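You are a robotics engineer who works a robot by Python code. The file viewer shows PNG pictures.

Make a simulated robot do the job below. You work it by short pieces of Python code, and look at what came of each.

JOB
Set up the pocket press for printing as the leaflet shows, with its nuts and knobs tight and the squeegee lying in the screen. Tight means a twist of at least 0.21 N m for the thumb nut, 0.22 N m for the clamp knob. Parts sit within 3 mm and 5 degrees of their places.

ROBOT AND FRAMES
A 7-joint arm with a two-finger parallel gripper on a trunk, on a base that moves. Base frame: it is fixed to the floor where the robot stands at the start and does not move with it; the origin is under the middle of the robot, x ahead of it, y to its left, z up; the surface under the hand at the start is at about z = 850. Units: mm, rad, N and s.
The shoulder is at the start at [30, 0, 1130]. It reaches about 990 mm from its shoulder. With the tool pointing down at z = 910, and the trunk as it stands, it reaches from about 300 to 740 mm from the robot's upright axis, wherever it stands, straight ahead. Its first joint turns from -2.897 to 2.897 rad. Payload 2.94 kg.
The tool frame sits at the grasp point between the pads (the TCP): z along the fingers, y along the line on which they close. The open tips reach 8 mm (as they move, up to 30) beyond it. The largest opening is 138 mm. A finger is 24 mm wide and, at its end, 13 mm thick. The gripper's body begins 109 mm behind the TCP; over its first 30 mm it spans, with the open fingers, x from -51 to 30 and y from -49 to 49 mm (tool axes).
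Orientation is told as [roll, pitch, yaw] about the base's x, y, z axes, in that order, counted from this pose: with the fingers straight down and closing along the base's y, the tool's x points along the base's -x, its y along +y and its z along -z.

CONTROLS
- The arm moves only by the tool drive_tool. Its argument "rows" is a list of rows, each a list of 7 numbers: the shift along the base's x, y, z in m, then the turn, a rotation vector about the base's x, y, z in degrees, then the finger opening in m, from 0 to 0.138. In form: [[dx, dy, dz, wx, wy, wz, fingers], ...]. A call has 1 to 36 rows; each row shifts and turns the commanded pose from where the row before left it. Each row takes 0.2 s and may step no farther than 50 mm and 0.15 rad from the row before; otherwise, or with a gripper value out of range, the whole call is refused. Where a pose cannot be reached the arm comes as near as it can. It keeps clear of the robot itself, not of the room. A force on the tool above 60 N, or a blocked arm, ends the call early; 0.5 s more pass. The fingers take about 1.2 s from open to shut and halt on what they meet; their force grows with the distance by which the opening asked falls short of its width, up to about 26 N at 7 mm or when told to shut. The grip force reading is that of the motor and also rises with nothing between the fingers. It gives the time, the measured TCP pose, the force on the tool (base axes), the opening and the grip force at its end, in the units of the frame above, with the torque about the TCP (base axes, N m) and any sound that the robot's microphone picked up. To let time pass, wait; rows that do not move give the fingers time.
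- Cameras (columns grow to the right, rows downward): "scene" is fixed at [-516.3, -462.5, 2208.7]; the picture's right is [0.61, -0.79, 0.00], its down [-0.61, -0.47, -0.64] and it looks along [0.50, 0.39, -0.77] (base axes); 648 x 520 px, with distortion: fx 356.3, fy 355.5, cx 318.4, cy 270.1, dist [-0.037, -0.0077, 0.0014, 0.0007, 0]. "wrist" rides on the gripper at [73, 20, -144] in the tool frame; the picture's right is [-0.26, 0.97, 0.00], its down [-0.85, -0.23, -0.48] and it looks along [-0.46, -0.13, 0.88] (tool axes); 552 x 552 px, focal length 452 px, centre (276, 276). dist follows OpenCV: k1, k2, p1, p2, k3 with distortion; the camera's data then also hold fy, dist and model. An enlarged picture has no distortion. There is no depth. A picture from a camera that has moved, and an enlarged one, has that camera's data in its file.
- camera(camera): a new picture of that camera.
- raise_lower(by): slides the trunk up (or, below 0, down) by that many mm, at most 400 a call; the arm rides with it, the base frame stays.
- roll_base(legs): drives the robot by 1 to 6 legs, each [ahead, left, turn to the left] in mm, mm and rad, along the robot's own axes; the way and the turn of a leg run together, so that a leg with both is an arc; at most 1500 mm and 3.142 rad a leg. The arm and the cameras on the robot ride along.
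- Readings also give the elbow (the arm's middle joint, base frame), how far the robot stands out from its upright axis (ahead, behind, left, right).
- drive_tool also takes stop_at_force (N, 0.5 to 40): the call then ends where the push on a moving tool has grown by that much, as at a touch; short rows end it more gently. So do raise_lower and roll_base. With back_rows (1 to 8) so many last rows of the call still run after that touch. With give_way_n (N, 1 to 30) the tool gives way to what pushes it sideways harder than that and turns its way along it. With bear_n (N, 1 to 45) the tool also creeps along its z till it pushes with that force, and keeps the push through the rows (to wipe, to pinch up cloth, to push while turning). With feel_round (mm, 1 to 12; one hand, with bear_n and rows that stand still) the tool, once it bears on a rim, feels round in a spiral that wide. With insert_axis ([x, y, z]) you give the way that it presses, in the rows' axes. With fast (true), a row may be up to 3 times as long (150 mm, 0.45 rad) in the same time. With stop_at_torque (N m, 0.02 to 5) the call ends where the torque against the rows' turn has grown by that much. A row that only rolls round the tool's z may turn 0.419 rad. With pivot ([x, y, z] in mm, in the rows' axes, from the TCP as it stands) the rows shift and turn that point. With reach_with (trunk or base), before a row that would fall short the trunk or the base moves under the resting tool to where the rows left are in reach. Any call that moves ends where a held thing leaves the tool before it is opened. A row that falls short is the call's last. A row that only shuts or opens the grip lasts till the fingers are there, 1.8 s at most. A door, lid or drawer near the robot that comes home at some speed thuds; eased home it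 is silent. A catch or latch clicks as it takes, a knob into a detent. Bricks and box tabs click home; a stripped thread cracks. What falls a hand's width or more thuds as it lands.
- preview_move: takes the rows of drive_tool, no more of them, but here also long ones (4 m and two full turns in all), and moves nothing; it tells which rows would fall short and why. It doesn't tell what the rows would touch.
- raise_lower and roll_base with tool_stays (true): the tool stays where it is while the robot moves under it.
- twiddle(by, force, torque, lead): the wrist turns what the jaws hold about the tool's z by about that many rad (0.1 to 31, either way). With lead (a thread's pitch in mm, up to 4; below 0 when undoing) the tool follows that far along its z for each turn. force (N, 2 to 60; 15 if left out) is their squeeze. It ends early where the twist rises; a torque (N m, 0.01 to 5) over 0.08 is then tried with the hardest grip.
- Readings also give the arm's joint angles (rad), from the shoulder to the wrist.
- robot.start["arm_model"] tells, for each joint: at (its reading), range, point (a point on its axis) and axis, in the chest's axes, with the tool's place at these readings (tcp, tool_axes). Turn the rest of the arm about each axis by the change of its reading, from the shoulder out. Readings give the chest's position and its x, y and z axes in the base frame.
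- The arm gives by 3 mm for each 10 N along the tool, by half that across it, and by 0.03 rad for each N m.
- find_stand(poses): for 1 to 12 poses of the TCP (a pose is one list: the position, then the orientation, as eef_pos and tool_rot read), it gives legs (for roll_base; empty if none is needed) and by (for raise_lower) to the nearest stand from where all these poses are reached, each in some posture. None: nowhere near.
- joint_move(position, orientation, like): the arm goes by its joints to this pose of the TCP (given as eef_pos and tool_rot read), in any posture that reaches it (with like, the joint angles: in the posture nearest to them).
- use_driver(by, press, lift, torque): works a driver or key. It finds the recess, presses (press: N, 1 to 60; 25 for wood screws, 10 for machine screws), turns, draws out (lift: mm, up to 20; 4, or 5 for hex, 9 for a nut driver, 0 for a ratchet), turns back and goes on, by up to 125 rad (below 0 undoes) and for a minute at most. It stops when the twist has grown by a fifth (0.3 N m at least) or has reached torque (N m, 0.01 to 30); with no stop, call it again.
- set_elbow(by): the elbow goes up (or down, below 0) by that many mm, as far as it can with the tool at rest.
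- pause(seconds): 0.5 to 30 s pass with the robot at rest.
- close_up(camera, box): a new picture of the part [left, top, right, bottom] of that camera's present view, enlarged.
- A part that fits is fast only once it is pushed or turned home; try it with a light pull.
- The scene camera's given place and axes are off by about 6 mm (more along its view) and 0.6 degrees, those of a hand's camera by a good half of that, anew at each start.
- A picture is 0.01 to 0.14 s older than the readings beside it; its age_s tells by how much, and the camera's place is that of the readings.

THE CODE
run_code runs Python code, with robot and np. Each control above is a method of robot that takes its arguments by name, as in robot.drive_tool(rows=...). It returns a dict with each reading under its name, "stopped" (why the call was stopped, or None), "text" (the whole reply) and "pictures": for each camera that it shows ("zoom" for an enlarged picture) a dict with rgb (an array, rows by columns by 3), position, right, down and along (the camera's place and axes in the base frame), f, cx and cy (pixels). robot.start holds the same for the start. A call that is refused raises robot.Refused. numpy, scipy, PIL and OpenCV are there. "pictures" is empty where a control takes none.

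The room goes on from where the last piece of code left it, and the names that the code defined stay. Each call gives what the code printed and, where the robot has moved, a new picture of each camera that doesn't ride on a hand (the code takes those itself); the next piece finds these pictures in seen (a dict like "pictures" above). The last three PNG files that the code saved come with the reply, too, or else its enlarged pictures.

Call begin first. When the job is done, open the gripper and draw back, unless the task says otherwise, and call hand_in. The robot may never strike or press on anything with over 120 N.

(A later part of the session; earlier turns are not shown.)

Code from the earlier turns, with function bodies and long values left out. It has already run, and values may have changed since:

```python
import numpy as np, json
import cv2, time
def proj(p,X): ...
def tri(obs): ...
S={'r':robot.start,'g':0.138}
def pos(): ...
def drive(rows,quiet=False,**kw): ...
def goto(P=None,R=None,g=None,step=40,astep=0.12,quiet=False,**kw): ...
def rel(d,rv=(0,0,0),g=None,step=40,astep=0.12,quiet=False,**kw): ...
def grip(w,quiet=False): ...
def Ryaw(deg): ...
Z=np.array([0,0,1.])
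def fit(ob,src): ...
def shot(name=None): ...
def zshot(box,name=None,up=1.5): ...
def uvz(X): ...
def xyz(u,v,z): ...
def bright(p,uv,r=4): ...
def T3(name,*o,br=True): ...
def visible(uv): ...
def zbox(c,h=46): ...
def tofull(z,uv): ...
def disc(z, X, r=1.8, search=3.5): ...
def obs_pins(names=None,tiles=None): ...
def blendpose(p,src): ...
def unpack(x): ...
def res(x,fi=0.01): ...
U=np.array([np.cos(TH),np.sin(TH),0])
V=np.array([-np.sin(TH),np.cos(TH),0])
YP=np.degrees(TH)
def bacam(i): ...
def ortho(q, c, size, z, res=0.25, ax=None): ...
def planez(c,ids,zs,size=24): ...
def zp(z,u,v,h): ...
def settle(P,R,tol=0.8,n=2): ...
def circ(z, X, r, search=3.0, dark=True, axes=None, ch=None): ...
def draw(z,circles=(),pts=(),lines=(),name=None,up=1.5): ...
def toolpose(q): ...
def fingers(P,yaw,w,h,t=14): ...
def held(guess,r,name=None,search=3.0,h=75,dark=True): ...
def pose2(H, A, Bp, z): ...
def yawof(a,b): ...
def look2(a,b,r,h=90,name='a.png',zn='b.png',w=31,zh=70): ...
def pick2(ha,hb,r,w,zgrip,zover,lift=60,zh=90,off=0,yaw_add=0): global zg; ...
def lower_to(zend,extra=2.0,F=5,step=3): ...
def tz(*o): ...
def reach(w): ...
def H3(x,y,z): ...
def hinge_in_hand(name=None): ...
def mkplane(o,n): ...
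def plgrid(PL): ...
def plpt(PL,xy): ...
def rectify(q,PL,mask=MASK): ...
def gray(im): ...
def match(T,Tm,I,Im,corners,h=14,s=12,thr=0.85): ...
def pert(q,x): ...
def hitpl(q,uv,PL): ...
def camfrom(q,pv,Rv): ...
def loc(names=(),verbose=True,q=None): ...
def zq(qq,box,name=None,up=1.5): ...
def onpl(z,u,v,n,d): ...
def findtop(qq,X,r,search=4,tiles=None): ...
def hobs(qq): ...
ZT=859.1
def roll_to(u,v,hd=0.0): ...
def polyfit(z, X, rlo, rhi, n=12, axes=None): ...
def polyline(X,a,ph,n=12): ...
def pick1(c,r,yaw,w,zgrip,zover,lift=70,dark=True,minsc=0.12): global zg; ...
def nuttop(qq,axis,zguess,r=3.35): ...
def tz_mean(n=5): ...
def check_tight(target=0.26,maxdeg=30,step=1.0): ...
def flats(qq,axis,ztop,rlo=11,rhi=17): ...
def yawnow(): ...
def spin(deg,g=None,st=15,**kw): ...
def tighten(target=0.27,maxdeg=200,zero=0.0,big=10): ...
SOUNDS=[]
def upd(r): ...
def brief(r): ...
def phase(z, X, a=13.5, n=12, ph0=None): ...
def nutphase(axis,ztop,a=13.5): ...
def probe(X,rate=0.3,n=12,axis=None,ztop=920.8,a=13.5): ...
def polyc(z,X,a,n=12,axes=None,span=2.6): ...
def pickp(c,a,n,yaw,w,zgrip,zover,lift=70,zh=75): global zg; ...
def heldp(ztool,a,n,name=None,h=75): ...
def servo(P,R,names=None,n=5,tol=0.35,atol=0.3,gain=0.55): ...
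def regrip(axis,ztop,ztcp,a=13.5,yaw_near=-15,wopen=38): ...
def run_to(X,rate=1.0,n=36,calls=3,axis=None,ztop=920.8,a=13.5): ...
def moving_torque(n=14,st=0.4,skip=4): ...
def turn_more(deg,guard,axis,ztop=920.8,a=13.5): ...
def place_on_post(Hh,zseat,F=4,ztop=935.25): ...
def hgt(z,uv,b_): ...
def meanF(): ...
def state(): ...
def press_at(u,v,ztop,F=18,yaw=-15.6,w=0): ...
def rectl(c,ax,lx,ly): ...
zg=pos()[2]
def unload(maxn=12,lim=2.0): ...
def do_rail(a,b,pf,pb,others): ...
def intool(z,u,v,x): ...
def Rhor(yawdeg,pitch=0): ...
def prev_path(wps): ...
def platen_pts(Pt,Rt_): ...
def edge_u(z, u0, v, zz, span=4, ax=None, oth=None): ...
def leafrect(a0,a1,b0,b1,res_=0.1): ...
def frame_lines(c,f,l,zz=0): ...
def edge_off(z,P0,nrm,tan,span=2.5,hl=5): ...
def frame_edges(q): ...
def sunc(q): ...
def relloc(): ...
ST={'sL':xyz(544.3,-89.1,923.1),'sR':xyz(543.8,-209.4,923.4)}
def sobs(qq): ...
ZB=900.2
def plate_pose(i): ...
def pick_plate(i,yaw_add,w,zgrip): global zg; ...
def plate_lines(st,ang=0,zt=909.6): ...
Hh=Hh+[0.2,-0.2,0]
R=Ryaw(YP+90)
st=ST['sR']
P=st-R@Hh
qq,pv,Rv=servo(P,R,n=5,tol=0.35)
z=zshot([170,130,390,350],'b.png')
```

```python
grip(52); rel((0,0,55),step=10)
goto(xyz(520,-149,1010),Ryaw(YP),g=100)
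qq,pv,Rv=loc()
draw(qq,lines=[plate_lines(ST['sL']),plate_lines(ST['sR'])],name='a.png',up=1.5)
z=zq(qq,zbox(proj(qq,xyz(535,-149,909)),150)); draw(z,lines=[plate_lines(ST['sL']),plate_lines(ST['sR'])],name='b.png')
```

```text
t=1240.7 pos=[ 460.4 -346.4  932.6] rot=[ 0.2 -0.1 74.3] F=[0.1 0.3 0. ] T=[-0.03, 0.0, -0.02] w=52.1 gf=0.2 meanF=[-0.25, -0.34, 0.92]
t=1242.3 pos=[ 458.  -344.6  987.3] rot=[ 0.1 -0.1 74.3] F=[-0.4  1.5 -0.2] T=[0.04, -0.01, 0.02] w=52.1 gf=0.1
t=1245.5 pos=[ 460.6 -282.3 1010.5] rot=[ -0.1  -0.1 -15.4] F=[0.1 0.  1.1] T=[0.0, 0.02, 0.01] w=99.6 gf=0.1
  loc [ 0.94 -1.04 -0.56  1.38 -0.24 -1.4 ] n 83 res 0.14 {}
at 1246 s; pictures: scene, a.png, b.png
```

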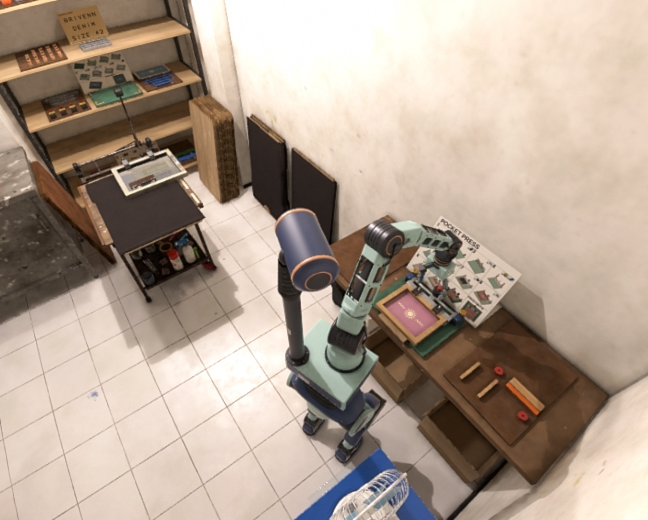

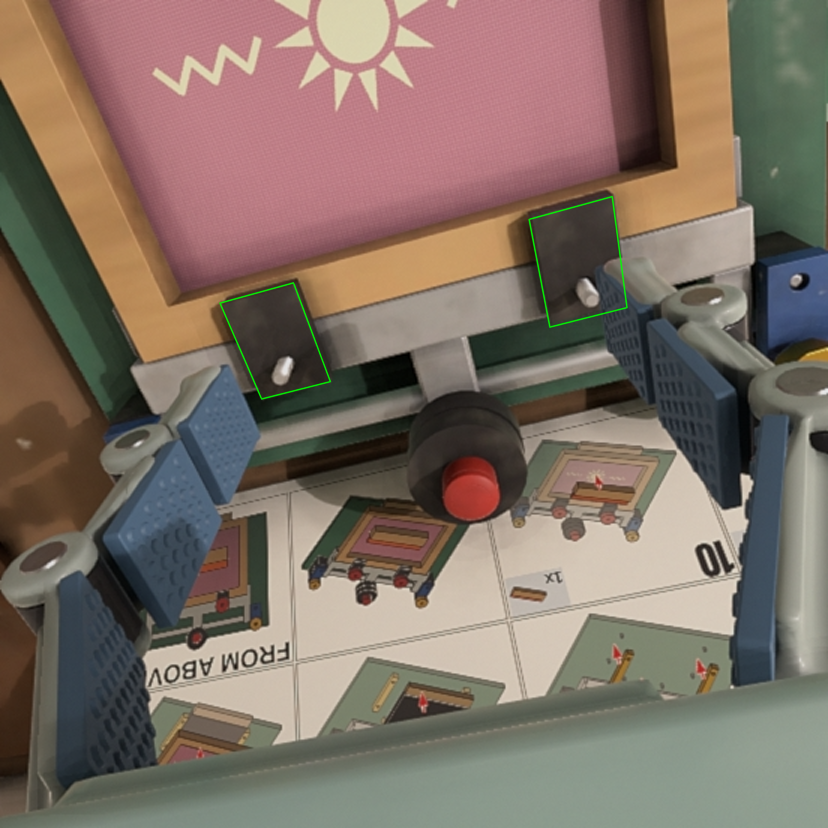

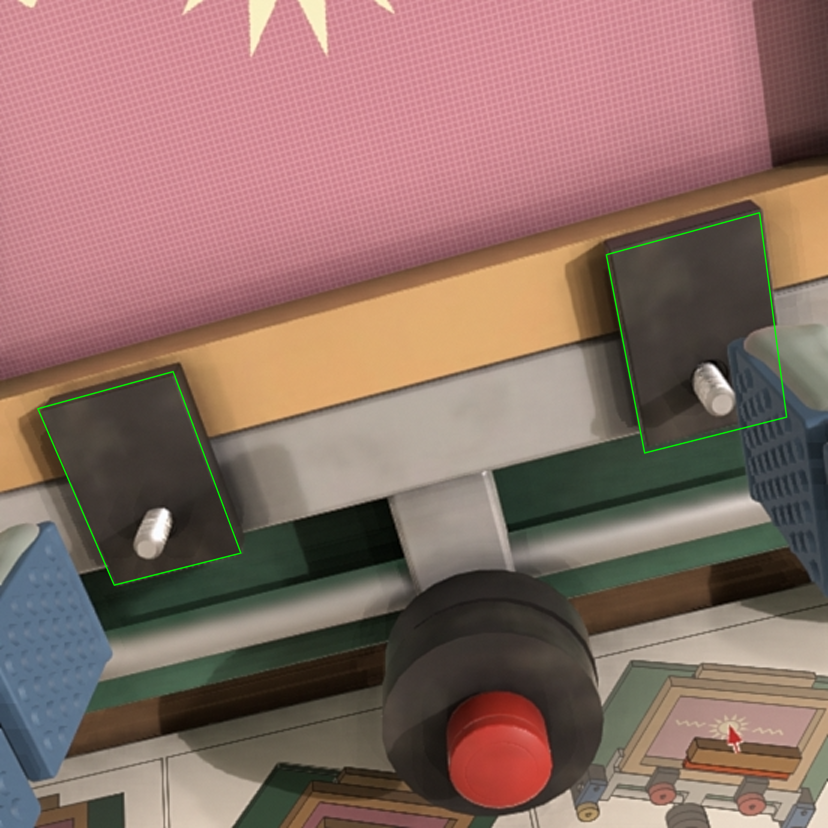

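```python
K2=xyz(539.5,-539.5,872)
goto(K2*[1,1,0]+[0,0,990],Ryaw(YP),g=46)
q1=shot(); z1=zshot(zbox(proj(q1,K2),55),'a.png'); print(polyc(z1,K2,16.5,12))
goto(K2*[1,1,0]+[0,0,930],Ryaw(YP),step=20)
q2=shot(); z2=zshot(zbox(proj(q2,K2),80),'b.png'); print(polyc(z2,K2,16.5,12))
```

```text
t=1248.0 pos=[ 375.2 -667.1  988.4] rot=[  0.3   0.1 -15.1] F=[ 0.1 -0.5 -0.5] T=[-0.03, 0.0, 0.0] w=45.5 gf=0.0
(array([ 372.57, -664.61,  872.  ]), np.float64(13.652281383136422), np.float64(16.6515187563105), np.float64(0.9253112033195021))
t=1249.1 pos=[ 374.4 -663.7  929.8] rot=[  0.2   0.  -15.9] F=[0.8 0.4 0.3] T=[-0.02, 0.04, 0.0] w=45.5 gf=0.0
(array([ 372.38, -664.68,  872.  ]), np.float64(13.641756926197314), np.float64(16.736205558920766), np.float64(0.8589211618257261))
at 1249 s; pictures: scene, a.png, b.png
```

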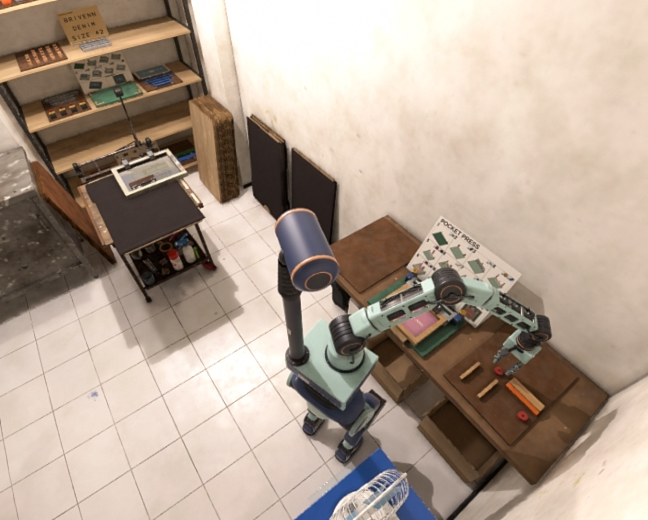

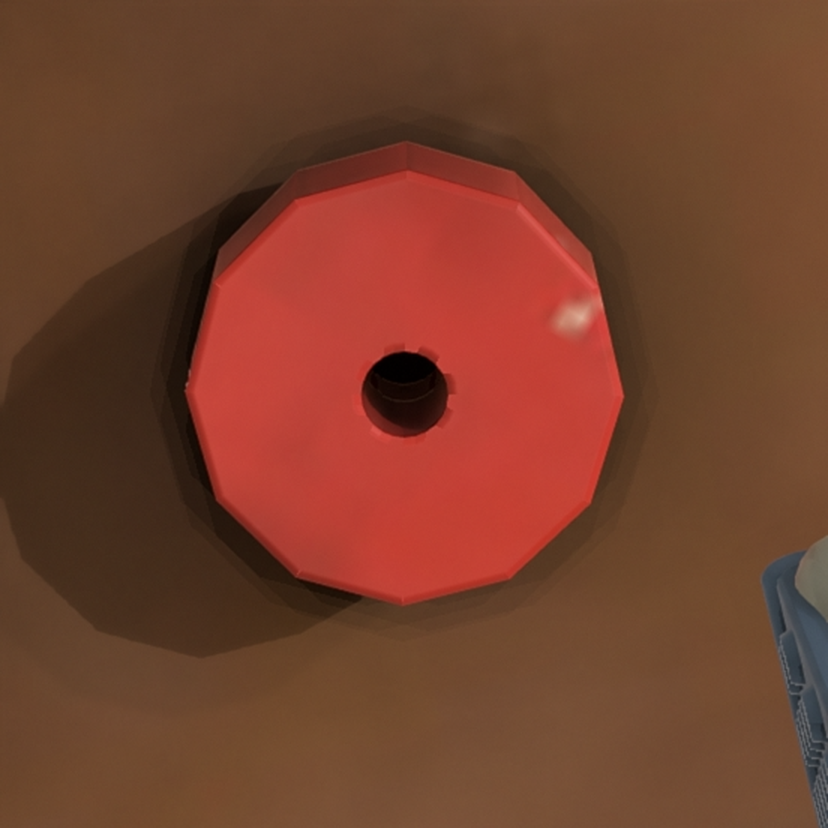

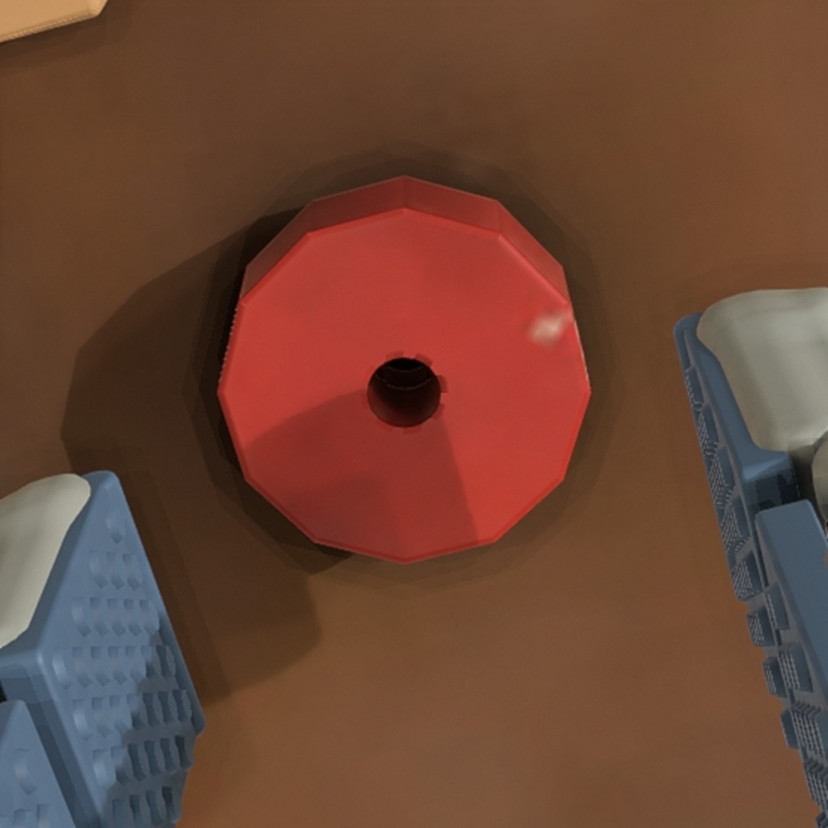

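```python
K2=np.array([372.5,-664.65,872.]); obs=[]
c,s=circ(z2,K2,3.35); obs.append((z2,*proj(z2,c))); c,s=circ(z1,K2,3.35); obs.append((z1,*proj(z1,c)))
ims=[]
for du,dv in ((-75,0),(60,-50)):
    goto(K2*[1,1,0]+U*du+V*dv+[0,0,935],Ryaw(YP),g=100,quiet=True)
    q=shot(); z=zshot(zbox(proj(q,K2),65)); c,s=circ(z,K2,3.35,search=5); print(c,s); obs.append((z,*proj(z,c))); ims.append(z)
print(tri(obs))
for z,n in zip(ims,'ab'): draw(z,name=n+'.png')
```

```text
[ 374.38 -665.64  872.  ] 0.34727234
[ 372.63 -664.28  872.  ] 0.34999698
(array([ 372. , -664.4,  875. ]), array([0.57, 0.32, 0.47, 0.42]))
at 1252 s; pictures: scene, a.png, b.png
```

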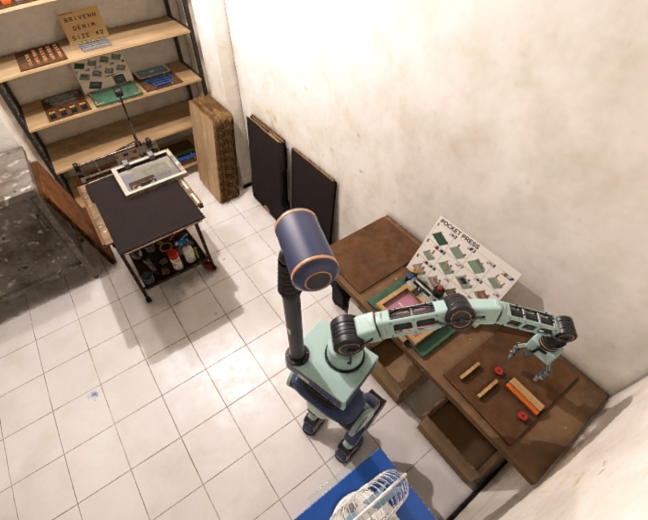

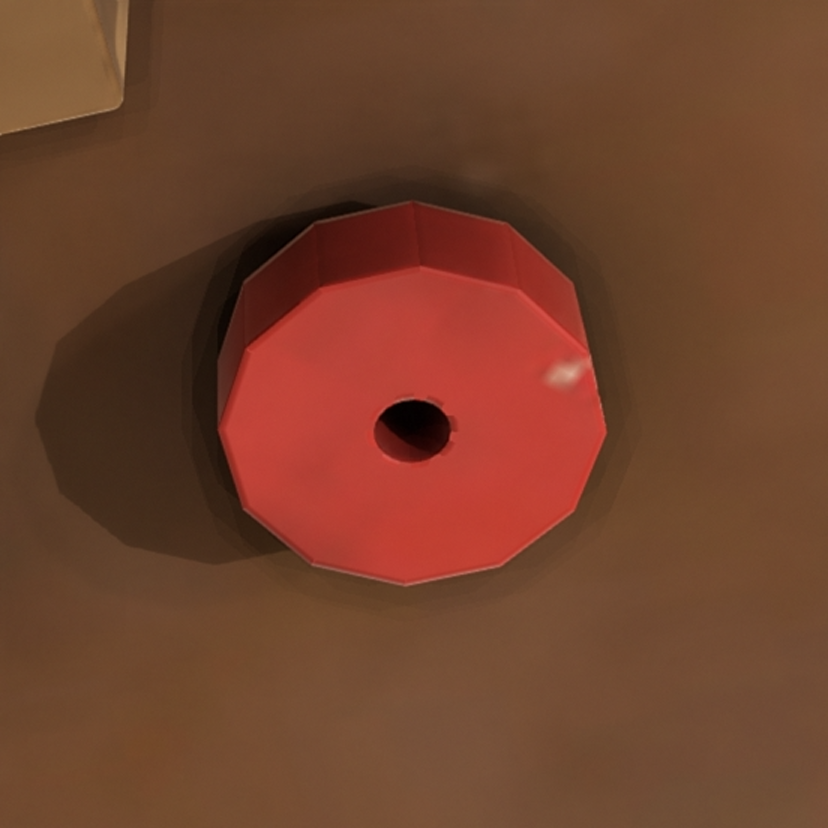

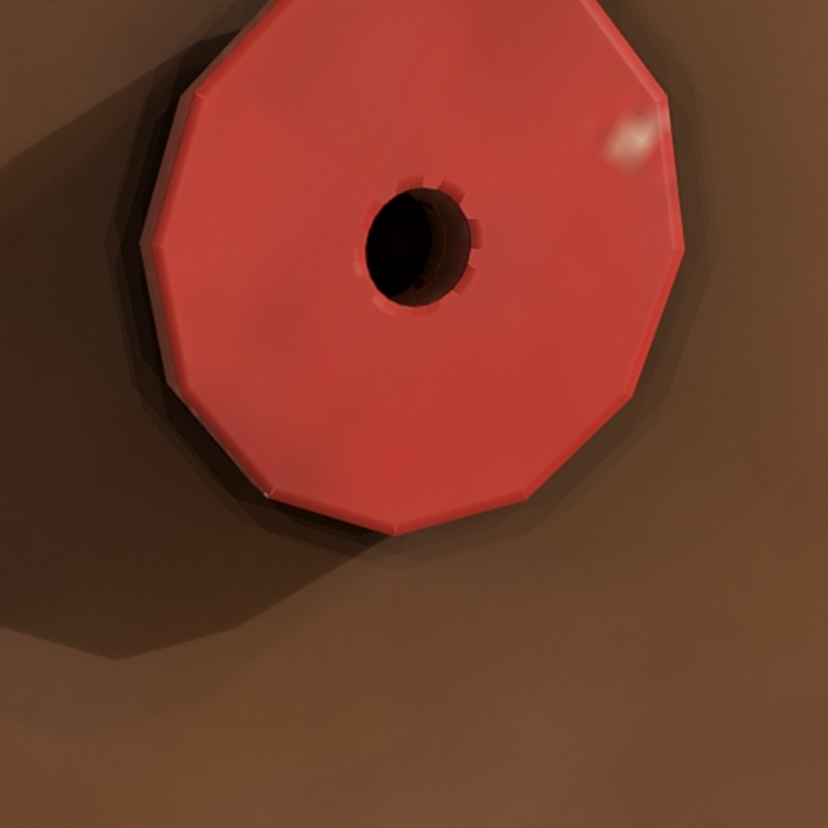

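```python
ZK=875.0; AK=16.48
K2=np.array([372.0,-664.4,ZK])
ok=pickp(K2,AK,12,-16.35,42,892.5,925,lift=70,zh=90); print(ok,zg)
if ok:
    o=heldp(zg-ZK,AK,12,'a.png',h=100); Hh=held([o],3.35,'b.png',h=60)[0]; print(o,Hh)
```

```text
recheck [ 0.15 -0.23  0.  ] 13.398665800504451 16.552527802207912 0.7800829875518672 tool off [ 0.37 -0.98]
t=1257.1 pos=[ 371.5 -666.6  890.4] rot=[ -0.3   0.  -16.5] F=[0.6 0.7 0.7] T=[0.0, 0.02, -0.03] w=34.2 gf=25.8 meanF=[-0.23, -0.34, -0.05]
t=1258.5 pos=[ 370.6 -665.6  962.7] rot=[ -0.5   0.  -16.5] F=[-0.8  0.1  0.1] T=[0.03, 0.02, 0.0] w=34.2 gf=26.0
True 890.4
  held [-0.31  0.24 15.4 ] 29.159329108327377 16.461337671135926 0.5394190871369294
  held [-0.68  0.18 15.4 ] 0.34
[-0.31  0.24 15.4 ] [-0.68  0.18 15.4 ]
at 1259 s; pictures: scene, a.png, b.png
```

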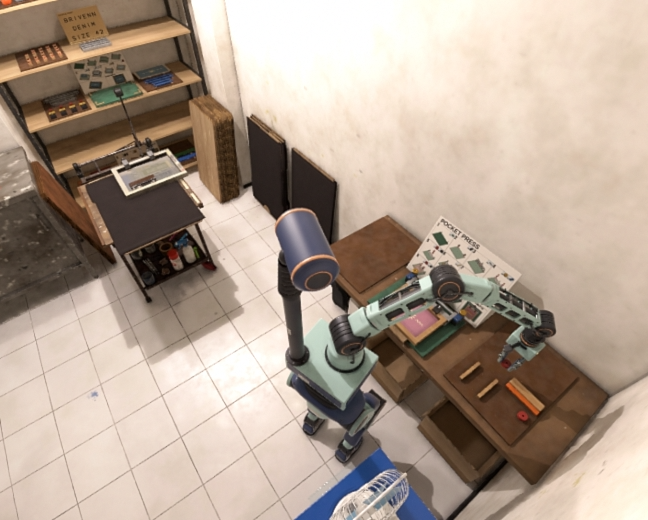

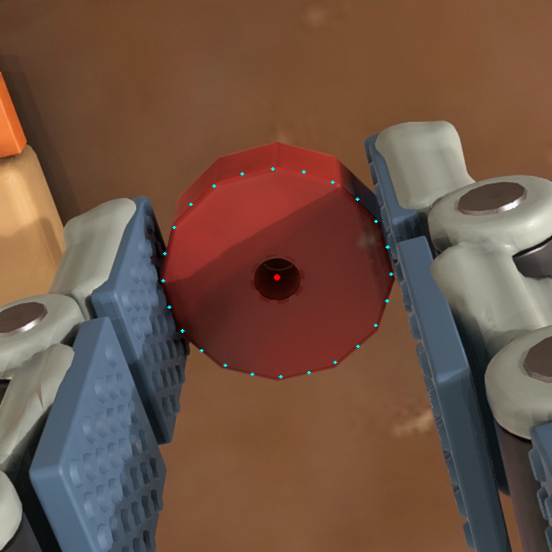

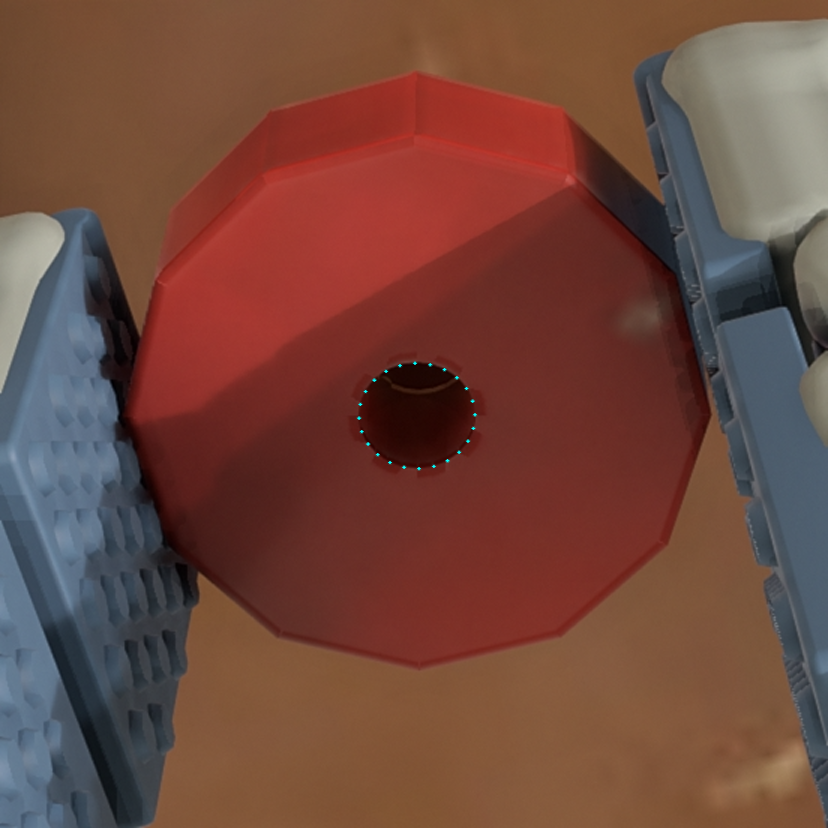

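```python
Hh=np.array([-0.6,0.2,15.4])
R=Ryaw(YP); st=ST['sL']
P=st-R@Hh; P[2]=st[2]+5+(zg-ZT)
rel((0,0,30),quiet=True)
goto(P*[1,1,0]+[0,0,993],R); goto(P,R,step=12,quiet=True)
qq,pv,Rv=servo(P,R,n=6,tol=0.3)
z=zq(qq,zbox(proj(qq,st+[0,0,10]),100)); draw(z,[(st,3)],name='b.png')
zseat=909.6+zg-ZT
h=lower_to(zseat,F=3,step=2,extra=0)
q=shot('a.png')
```

```text
t=1262.0 pos=[ 499.  -228.4  993.5] rot=[  0.1   0.  -15.5] F=[-0.2 -0.4  0.2] T=[0.04, -0.01, 0.02] w=34.2 gf=25.7
  loc [ 0.56 -0.62 -0.3   0.54 -0.02 -0.76] n 56 res 0.14 {}
err [-0.73  3.02 -0.49] [-0.23  0.05 -0.02]
err [ 0.51  0.55 -0.61] [ 0.49  0.09 -0.06]
err [-0.39  0.31 -0.32] [-0.1   0.01 -0.03]
err [-0.43  0.32 -0.57] [-0.19  0.03 -0.01]
err [-0.43  0.37  0.51] [-0.18  0.05 -0.03]
err [-0.41  0.3   0.37] [-0.03 -0.2   0.04]
t=1267.4 pos=[ 500.  -232.1  944.7] rot=[ -0.2   0.2 -15.5] F=[-0.1  0.3 -0.3] T=[-0.03, 0.03, 0.01] w=34.2 gf=25.8
  STOPPED: stopped in row 9: the force on the tool changed by as much as was aske
height over seat 3.800000000000068
at 1267 s; pictures: scene, b.png, a.png
```

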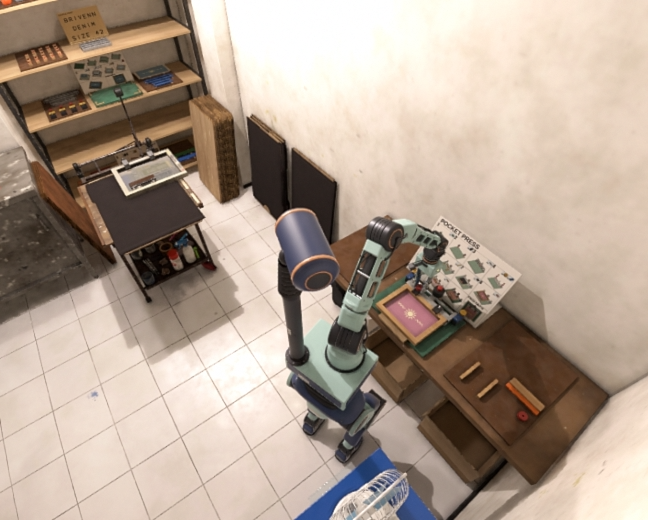

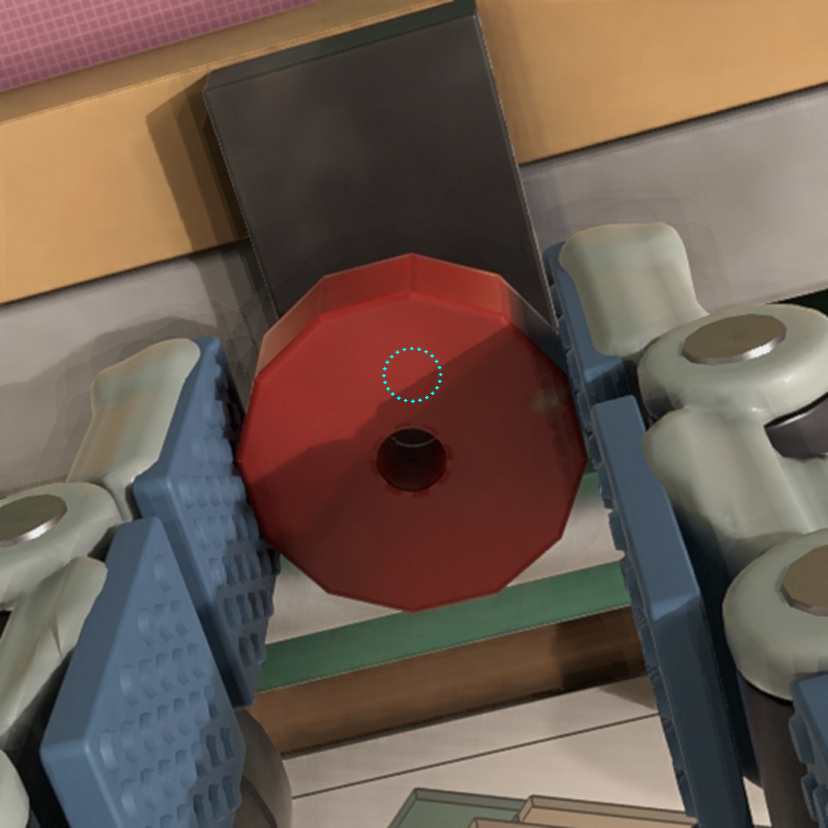

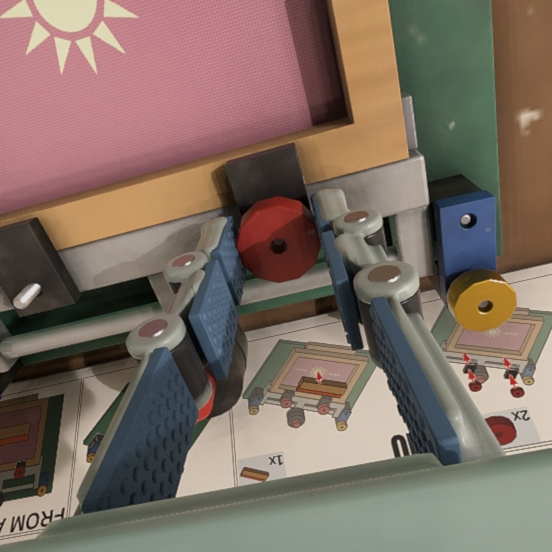

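```python
print(S['r']["joints allow a turn about the tool's z of"])
z0=pos()[2]
r=drive([[0,0,0,0,0,-15,0]]*12,bear_n=3,stop_at_torque=0.15); print(pos()[2]-z0)
unload()
grip(43); spin(180)
qq,pv,Rv=loc(); print(uvz(pv),uvz(st)); print(nuttop(qq,st,929))
z=zq(qq,zbox(proj(qq,xyz(538,-89.3,920)),100)); draw(z,lines=[plate_lines(st)],name='b.png')
```

```text
[3.665, -4.014]
t=1270.2 pos=[ 501.1 -232.8  943.6] rot=[ -0.2   0.5 164.2] F=[2.7 0.5 0.7] T=[-0.03, -0.07, 0.02] w=34.2 gf=26.3
-1.1000000000000227
unloaded 943.6 [1.45 0.41 0.23]
t=1272.6 pos=[ 500.7 -232.8  943.2] rot=[ -0.2   0.2 164.5] F=[-0.1  0.5  0.3] T=[-0.01, 0.03, 0.0] w=42.7 gf=0.1 meanF=[0.29, 0.03, -0.15]
  loc [-0.72 -0.15 -0.94  1.42 -0.01 -0.77] n 36 res 0.16 {}
[543.94 -89.96 944.23] [544.38 -89.29 923.59]
(np.float64(929.2799792212127), np.float32(0.29974502))
at 1275 s; pictures: scene, b.png
```

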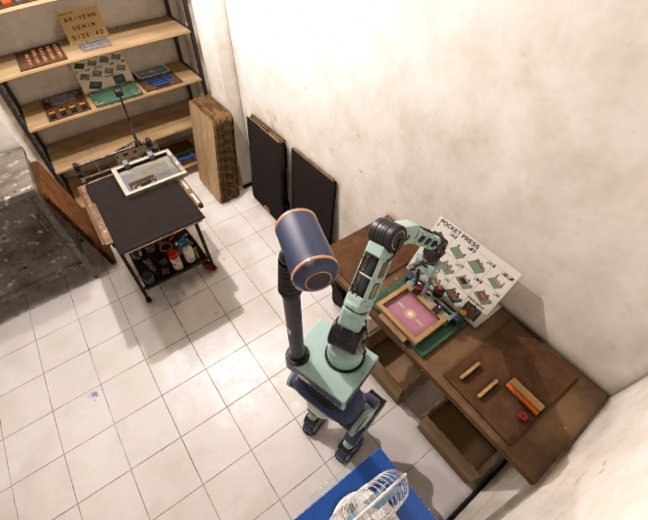

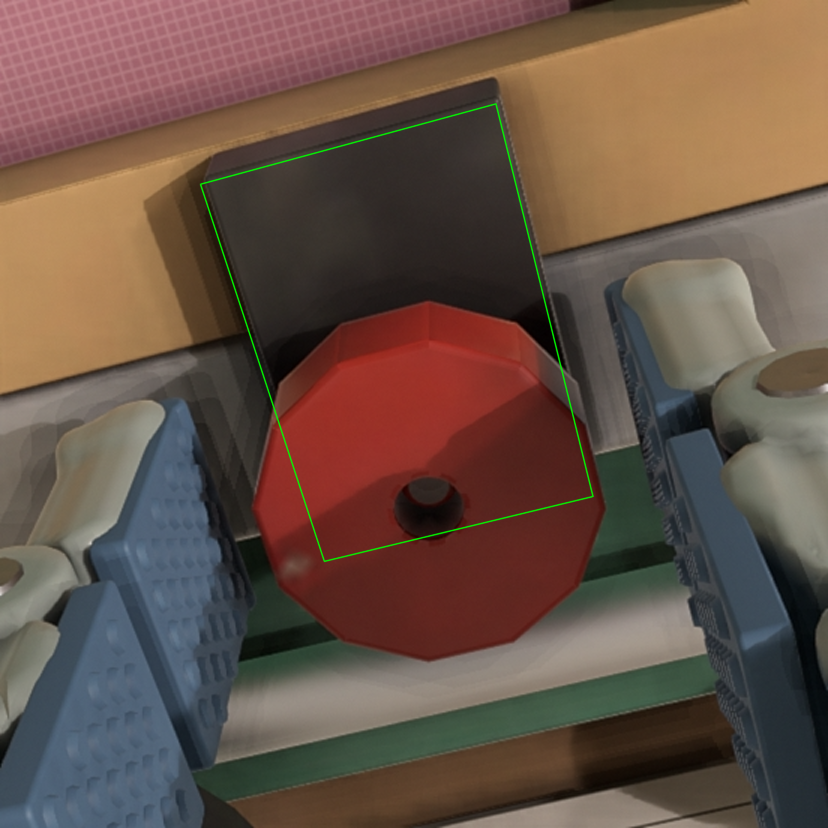

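```python
Pc=np.array([st[0],st[1],946.5]); servo(Pc,Ryaw(YP),n=4,tol=0.4,atol=0.4)
r=upd(robot.twiddle(by=26,force=15,torque=0.30,lead=1.0)); print(r['text']); S['g']=r['gripper_width']/1000
qq,pv,Rv=loc(); print(uvz(pv)); print(nuttop(qq,st,925.5)); print(SOUNDS)
z=zq(qq,zbox(proj(qq,xyz(538,-89.3,920)),110)); draw(z,lines=[plate_lines(st)],name='b.png')
```

```text
loc [-0.72 -0.15 -0.94  1.41 -0.01 -0.78] n 36 res 0.17 {}
err [0.6  0.53 2.27] [ 0.21  0.03 -0.48]
err [-0.39  0.04  1.77] [ 0.21  0.08 -0.18]
time: 1343.3
eef_pos: [500.4, -231.9, 941.5]
tool_rot: [-0.01, -0.001, 2.694]
wrist_force: [-0.1, 0.9, -0.1]
mean force: [-0.09, 0.21, -0.27]
ft_torque: [0.0, 0.04, 0.05]
gripper_width: 50.8
gripper_force: 0.0
joint angles: [-0.499, 0.712, -0.866, 1.773, 0.66, 0.972, 2.955]
elbow: [241.8, -71.6, 1390.8]
trunk travel left (down, up): [-351.0, 103.0]
robot x, y, heading: [-19.0, -175.4, 0.005]
stands out: [600.0, 283.0, 283.0, 283.0]
chest position: [-21.5, -173.5, 1130.2]
chest axes: [[1.0, 0.0068, 0.0], [-0.0068, 1.0, 0.0], [0.0, 0.0, 1.0]]
fingers rolled: 22.166
strokes: 8
  loc [-0.37 -0.38  0.16  0.02 -0.05 -0.16] n 3 res 0.35 {}
[543.63 -89.48 942.09]
(np.float64(927.5059021490322), np.float32(0.29985008))
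[(721.0, 'out of reach, approached as far as the arm can: row 5 (row 5: the arm is stretched; short by 8.0 mm and 0.0 rad)'), (883.8, 'heard: snap')]
at 1343 s; pictures: scene, b.png
```

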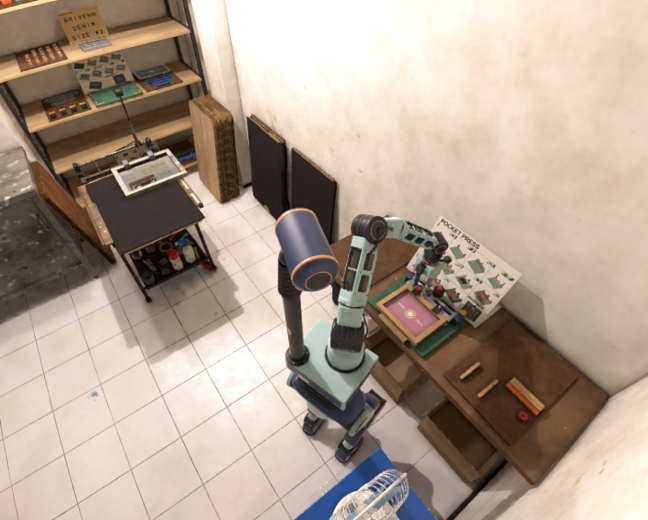

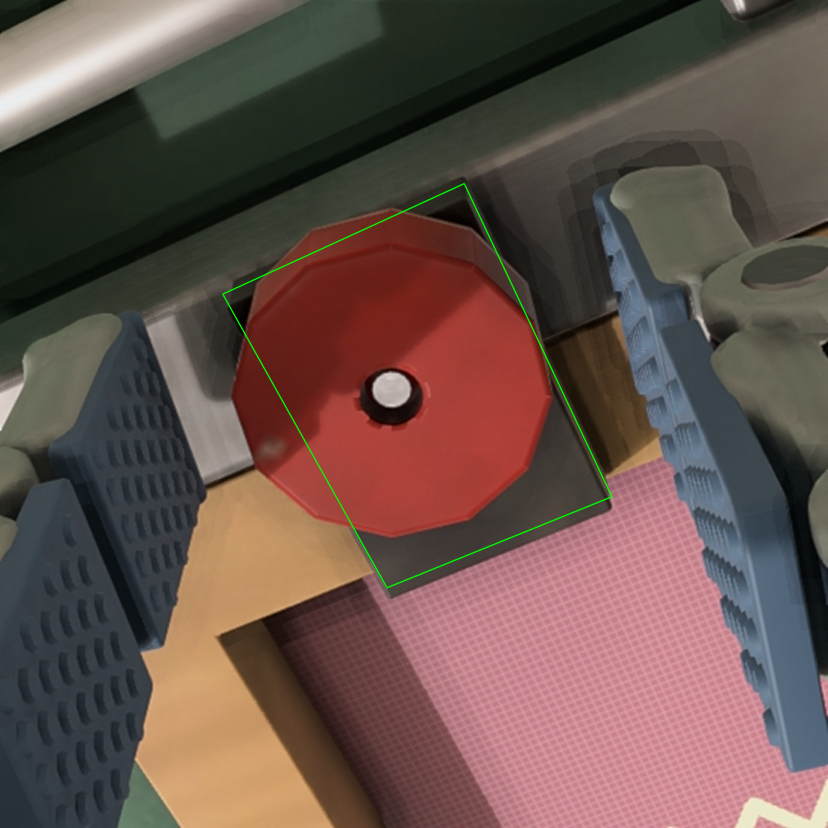

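```python
print(r['stopped'])
spin(170,g=46)
qq,pv,Rv=loc(); print(nuttop(qq,st,925.5))
ZKT=925.5
r=regrip(st,ZKT,942.0,a=AK,yaw_near=-15,wopen=46)
print(r['gripper_width'])
r=run_to(0.30,rate=1.0,n=36,calls=2,axis=st,ztop=ZKT,a=AK)
```

```text
None
  loc [-0.61 -1.29 -0.27  0.72 -0.09 -2.69] n 25 res 0.23 {}
(np.float64(924.7811887913097), np.float32(0.2996282))
  loc [-0.32 -0.95 -0.27  0.43 -0.09 -1.22] n 35 res 0.18 {}
err [0.44 0.82 1.12] [0.46 0.02 0.17]
err [0.39 0.01 1.02] [ 0.06 -0.27  0.15]
t=1347.9 pos=[ 500.4 -232.7  940.8] rot=[ -0.1   0.2 -26. ] F=[ 0.4  0.7 -0.3] T=[0.06, -0.02, 0.01] w=34.1 gf=25.7 meanF=[0.02, -0.06, -0.15]
34.1
to 0.30 from 0.042: no stop; end T 0.18; tool -35.6 slip 0.8 w 34.1 total -34.8
to 0.30 from 0.003: no stop; end T 0.19; tool -35.4 slip 1.4 w 34.1 total -68.8
at 1387 s; pictures: scene, 2003_zoom.png, 2012_zoom.png, 2015_zoom.png
```

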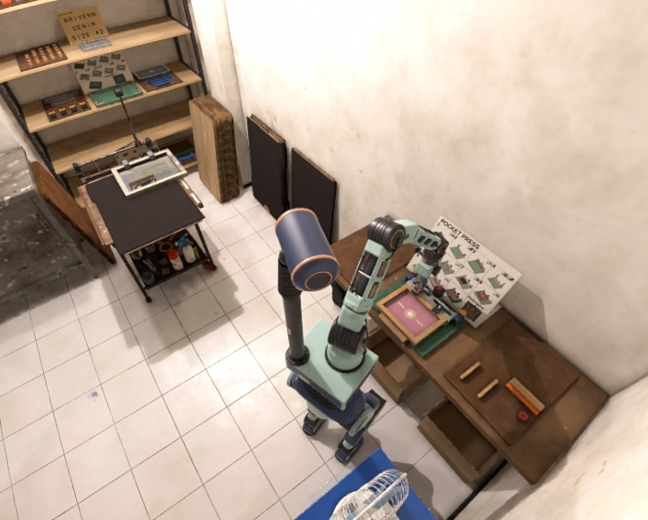

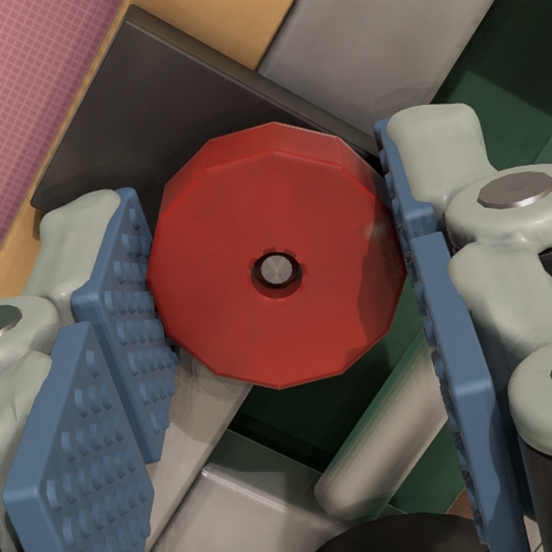

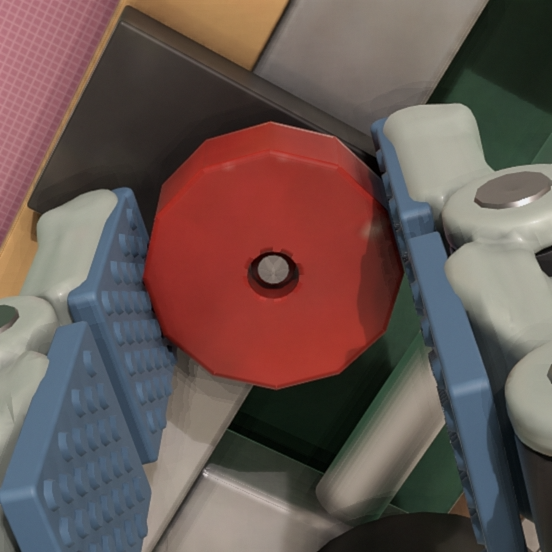

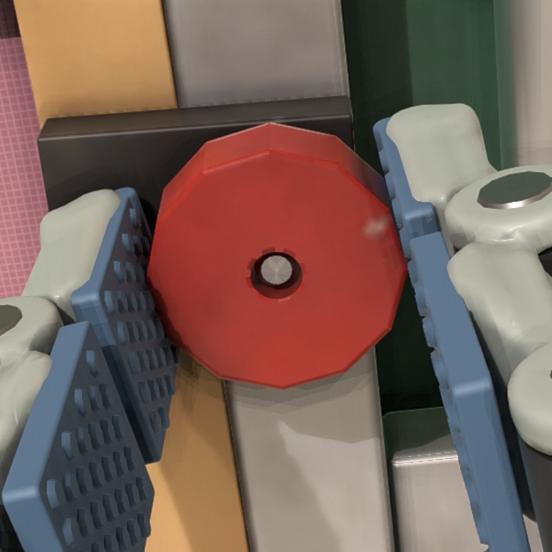

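```python
m=moving_torque(14,0.5)
print(meanF(), pos(), SOUNDS[-1])
q=shot('a.png')
```

```text
moving torque 0.197 [0.11, 0.3, 0.21, 0.09, 0.18, 0.22, 0.17, 0.24, 0.21, 0.15, 0.19, 0.21, 0.18, 0.22] dt 0.44 w 34.1
[ 1.44  2.18 -0.1 ] [ 500.6 -232.4  939.5] (883.8, 'heard: snap')
at 1394 s; pictures: scene, a.png
```

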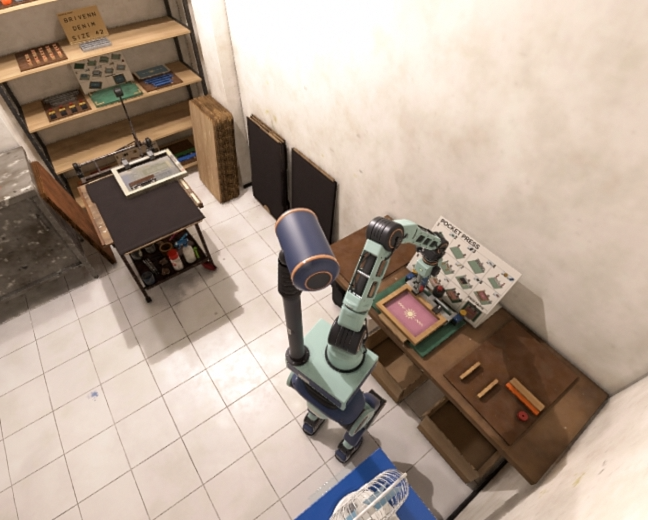

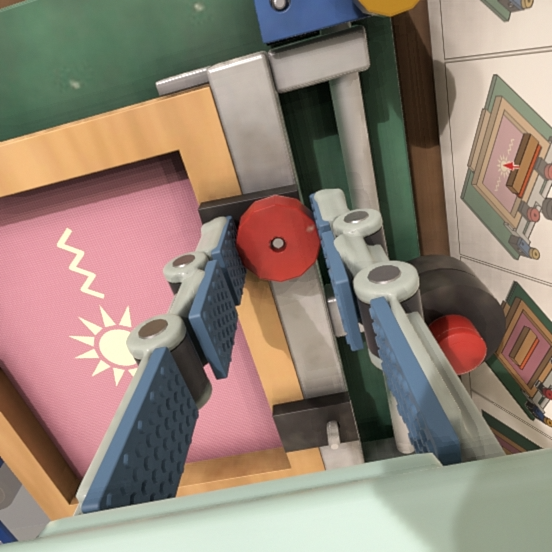

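```python
grip(46); rel((0,0,3),quiet=True)
r=regrip(st,ZKT,943.0,a=AK,yaw_near=0,wopen=46)
r=run_to(0.32,rate=1.0,n=25,calls=1,axis=st,ztop=ZKT,a=AK)
m=moving_torque(14,0.5)
q=shot('a.png')
```

```text
t=1395.5 pos=[ 500.6 -232.5  939.6] rot=[  -0.2    0.3 -105.3] F=[-0.1  0.  -0.4] T=[-0.01, 0.0, 0.01] w=45.6 gf=0.0 meanF=[0.46, 0.33, -0.48]
  loc [ 0.37 -1.52 -0.22 -0.63  0.09 -2.19] n 36 res 0.15 {}
err [ 0.26  0.15 -1.23] [ 0.26 -0.05 -0.24]
t=1398.6 pos=[ 499.5 -231.1  944.2] rot=[ -0.2   0.  -11.1] F=[ 0.6 -0.1 -0.4] T=[0.02, -0.01, -0.03] w=34.1 gf=26.1 meanF=[-0.1, 0.09, -0.03]
to 0.32 from 0.003: no stop; end T 0.11; tool -24.8 slip 14.4 w 32.6 total -10.4
moving torque 0.007 [0.07, 0.11, 0.01, 0.06, 0.06, -0.07, -0.04, -0.06, -0.05, -0.01, -0.01, -0.06, 0.09, 0.22] dt 0.39 w 31.8
at 1419 s; pictures: scene, a.png
```

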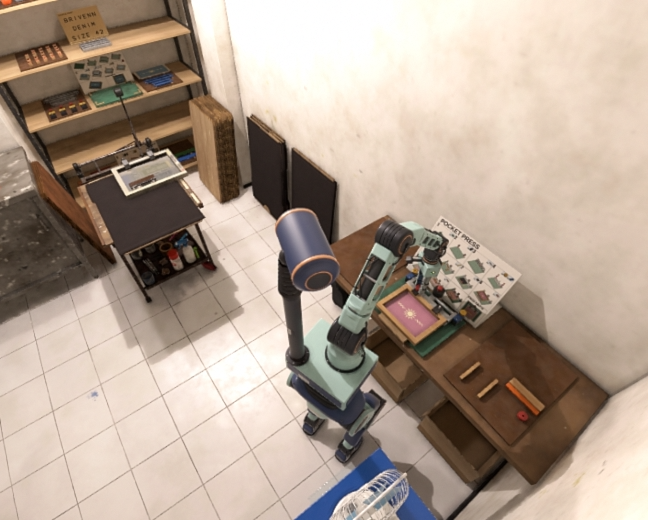

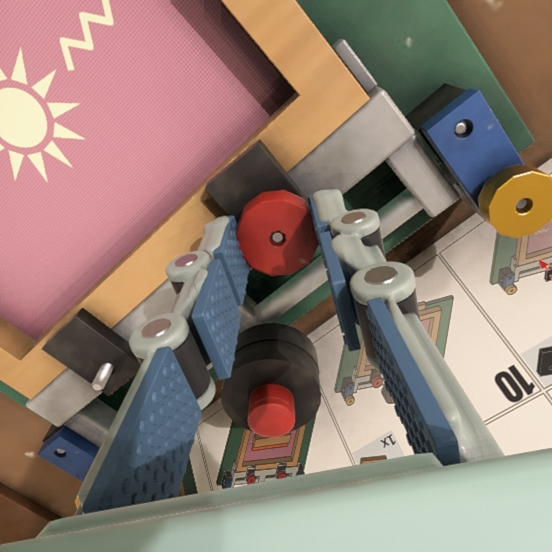

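```python
print(SOUNDS, S['r']['text'])
qq,pv,Rv=loc(); print(uvz(pv), nuttop(qq,st,925.5), nutphase(st,ZKT,AK))
z=zq(qq,zbox(proj(qq,xyz(544,-89.3,920)),90)); draw(z,lines=[plate_lines(st)],name='b.png')
```

```text
[(721.0, 'out of reach, approached as far as the arm can: row 5 (row 5: the arm is stretched; short by 8.0 mm and 0.0 rad)'), (883.8, 'heard: snap')] time: 1419.2
eef_pos: [500.6, -232.6, 943.9]
tool_rot: [-0.003, 0.0, -0.748]
wrist_force: [2.7, -0.9, -0.3]
ft_torque: [-0.02, -0.06, 0.22]
gripper_width: 31.8
gripper_force: 26.1
joint angles: [-0.04, 0.539, -0.215, 1.768, 0.145, 0.85, 0.513]
elbow: [222.4, -172.6, 1422.1]
joints allow a turn about the tool's z of: [3.142, -4.363]
trunk travel left (down, up): [-351.0, 103.0]
robot x, y, heading: [-19.0, -175.4, 0.005]
stands out: [576.0, 283.0, 283.0, 283.0]
chest position: [-21.1, -173.7, 1130.2]
chest axes: [[1.0, 0.0068, -0.0005], [-0.0068, 1.0, 0.0002], [0.0005, -0.0002, 1.0]]
  loc [ 0.23 -0.34  0.18 -0.46  0.07  1.05] n 14 res 0.15 {}
[545.11 -89.63 944.28] (np.float64(924.6596302859563), np.float32(0.2984019)) (np.float64(7.928285944453407), np.float64(-42.779264067543956))
at 1419 s; pictures: b.png
```

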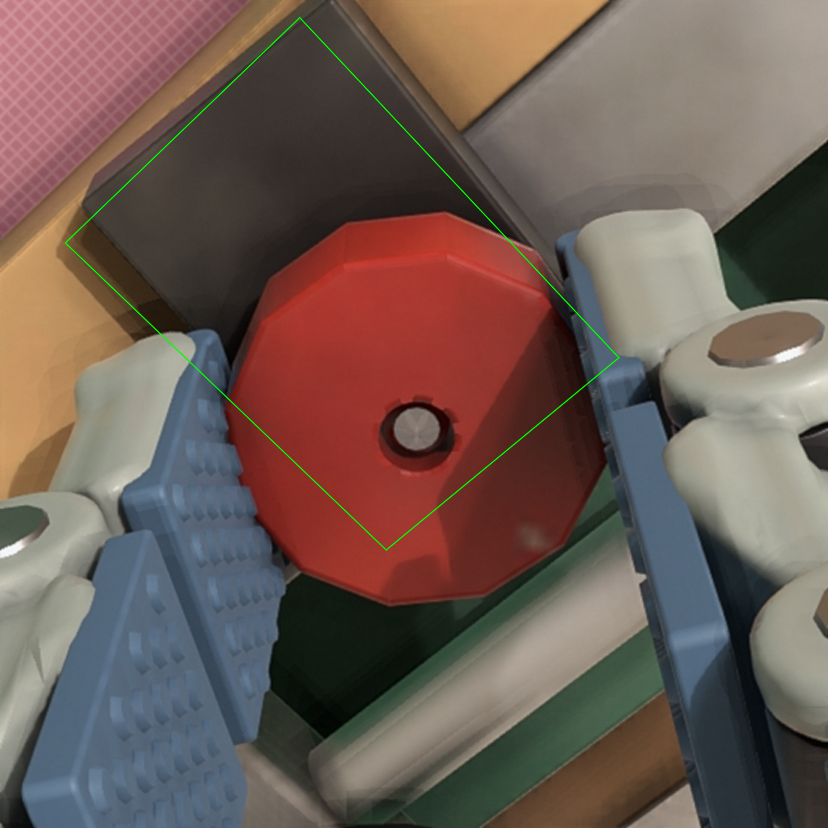

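```python
grip(50); rel((0,0,25),step=10,quiet=True); goto(xyz(544,-89.3,975),Ryaw(YP),g=70,quiet=True)
def plate_ang(st,name=None,zt=909.6,qq=None):
    if qq is None: qq,pv,Rv=loc(verbose=False)
    c0=np.array([st[0],st[1],zt]); z=zq(qq,zbox(proj(qq,c0-U*10),85))
    img=cv2.GaussianBlur(np.log(z['rgb'].astype(np.float32)+12),(0,0),0.9)
    def samp(W):
        uv=proj(z,W).astype(np.float32)-.5; return cv2.remap(img,uv[None,:,0],uv[None,:,1],cv2.INTER_LINEAR)[0]
    best=[]
    t=np.linspace(15,30,16); s_=np.linspace(-13,13,20)
    for a in np.arange(-15,15,0.25):
        d=np.array([np.cos(np.radians(YP+a)),np.sin(np.radians(YP+a)),0]); n=np.cross(Z,d)
        for dv in np.arange(-1,1.01,0.2):
            sc=0
            for sg in (1,-1):
                W=c0-d*t[:,None]+n*(sg*15+dv); sc+=np.minimum(np.linalg.norm(samp(W+n*0.25)-samp(W-n*0.25),axis=1),0.4).mean()
            f=max(np.minimum(np.linalg.norm(samp(c0-d*(L+0.25)+n*s_[:,None])-samp(c0-d*(L-0.25)+n*s_[:,None]),axis=1),0.3).mean() for L in np.arange(30.2,32.3,0.3))
            best.append((sc+f,a,dv))
    sc,a,dv=max(best); print('plate angle %.2f side %.1f score %.2f'%(a,dv,sc))
    if name: draw(z,lines=[plate_lines(st+V*dv,a)],name=name)
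    return a
plate_ang(st,'b.png'); print(nutphase(st,ZKT,AK))
```

```text
t=1420.4 pos=[ 500.2 -232.2  946. ] rot=[ -0.1  -0.1 -43.5] F=[-0.3  0.2  0.3] T=[0.0, -0.02, -0.03] w=49.5 gf=0.1 meanF=[0.46, -0.49, -0.75]
plate angle -4.25 side 0.6 score 1.08
(np.float64(8.397435639498497), np.float64(-15.18048262694684))
at 1423 s; pictures: scene, b.png
```

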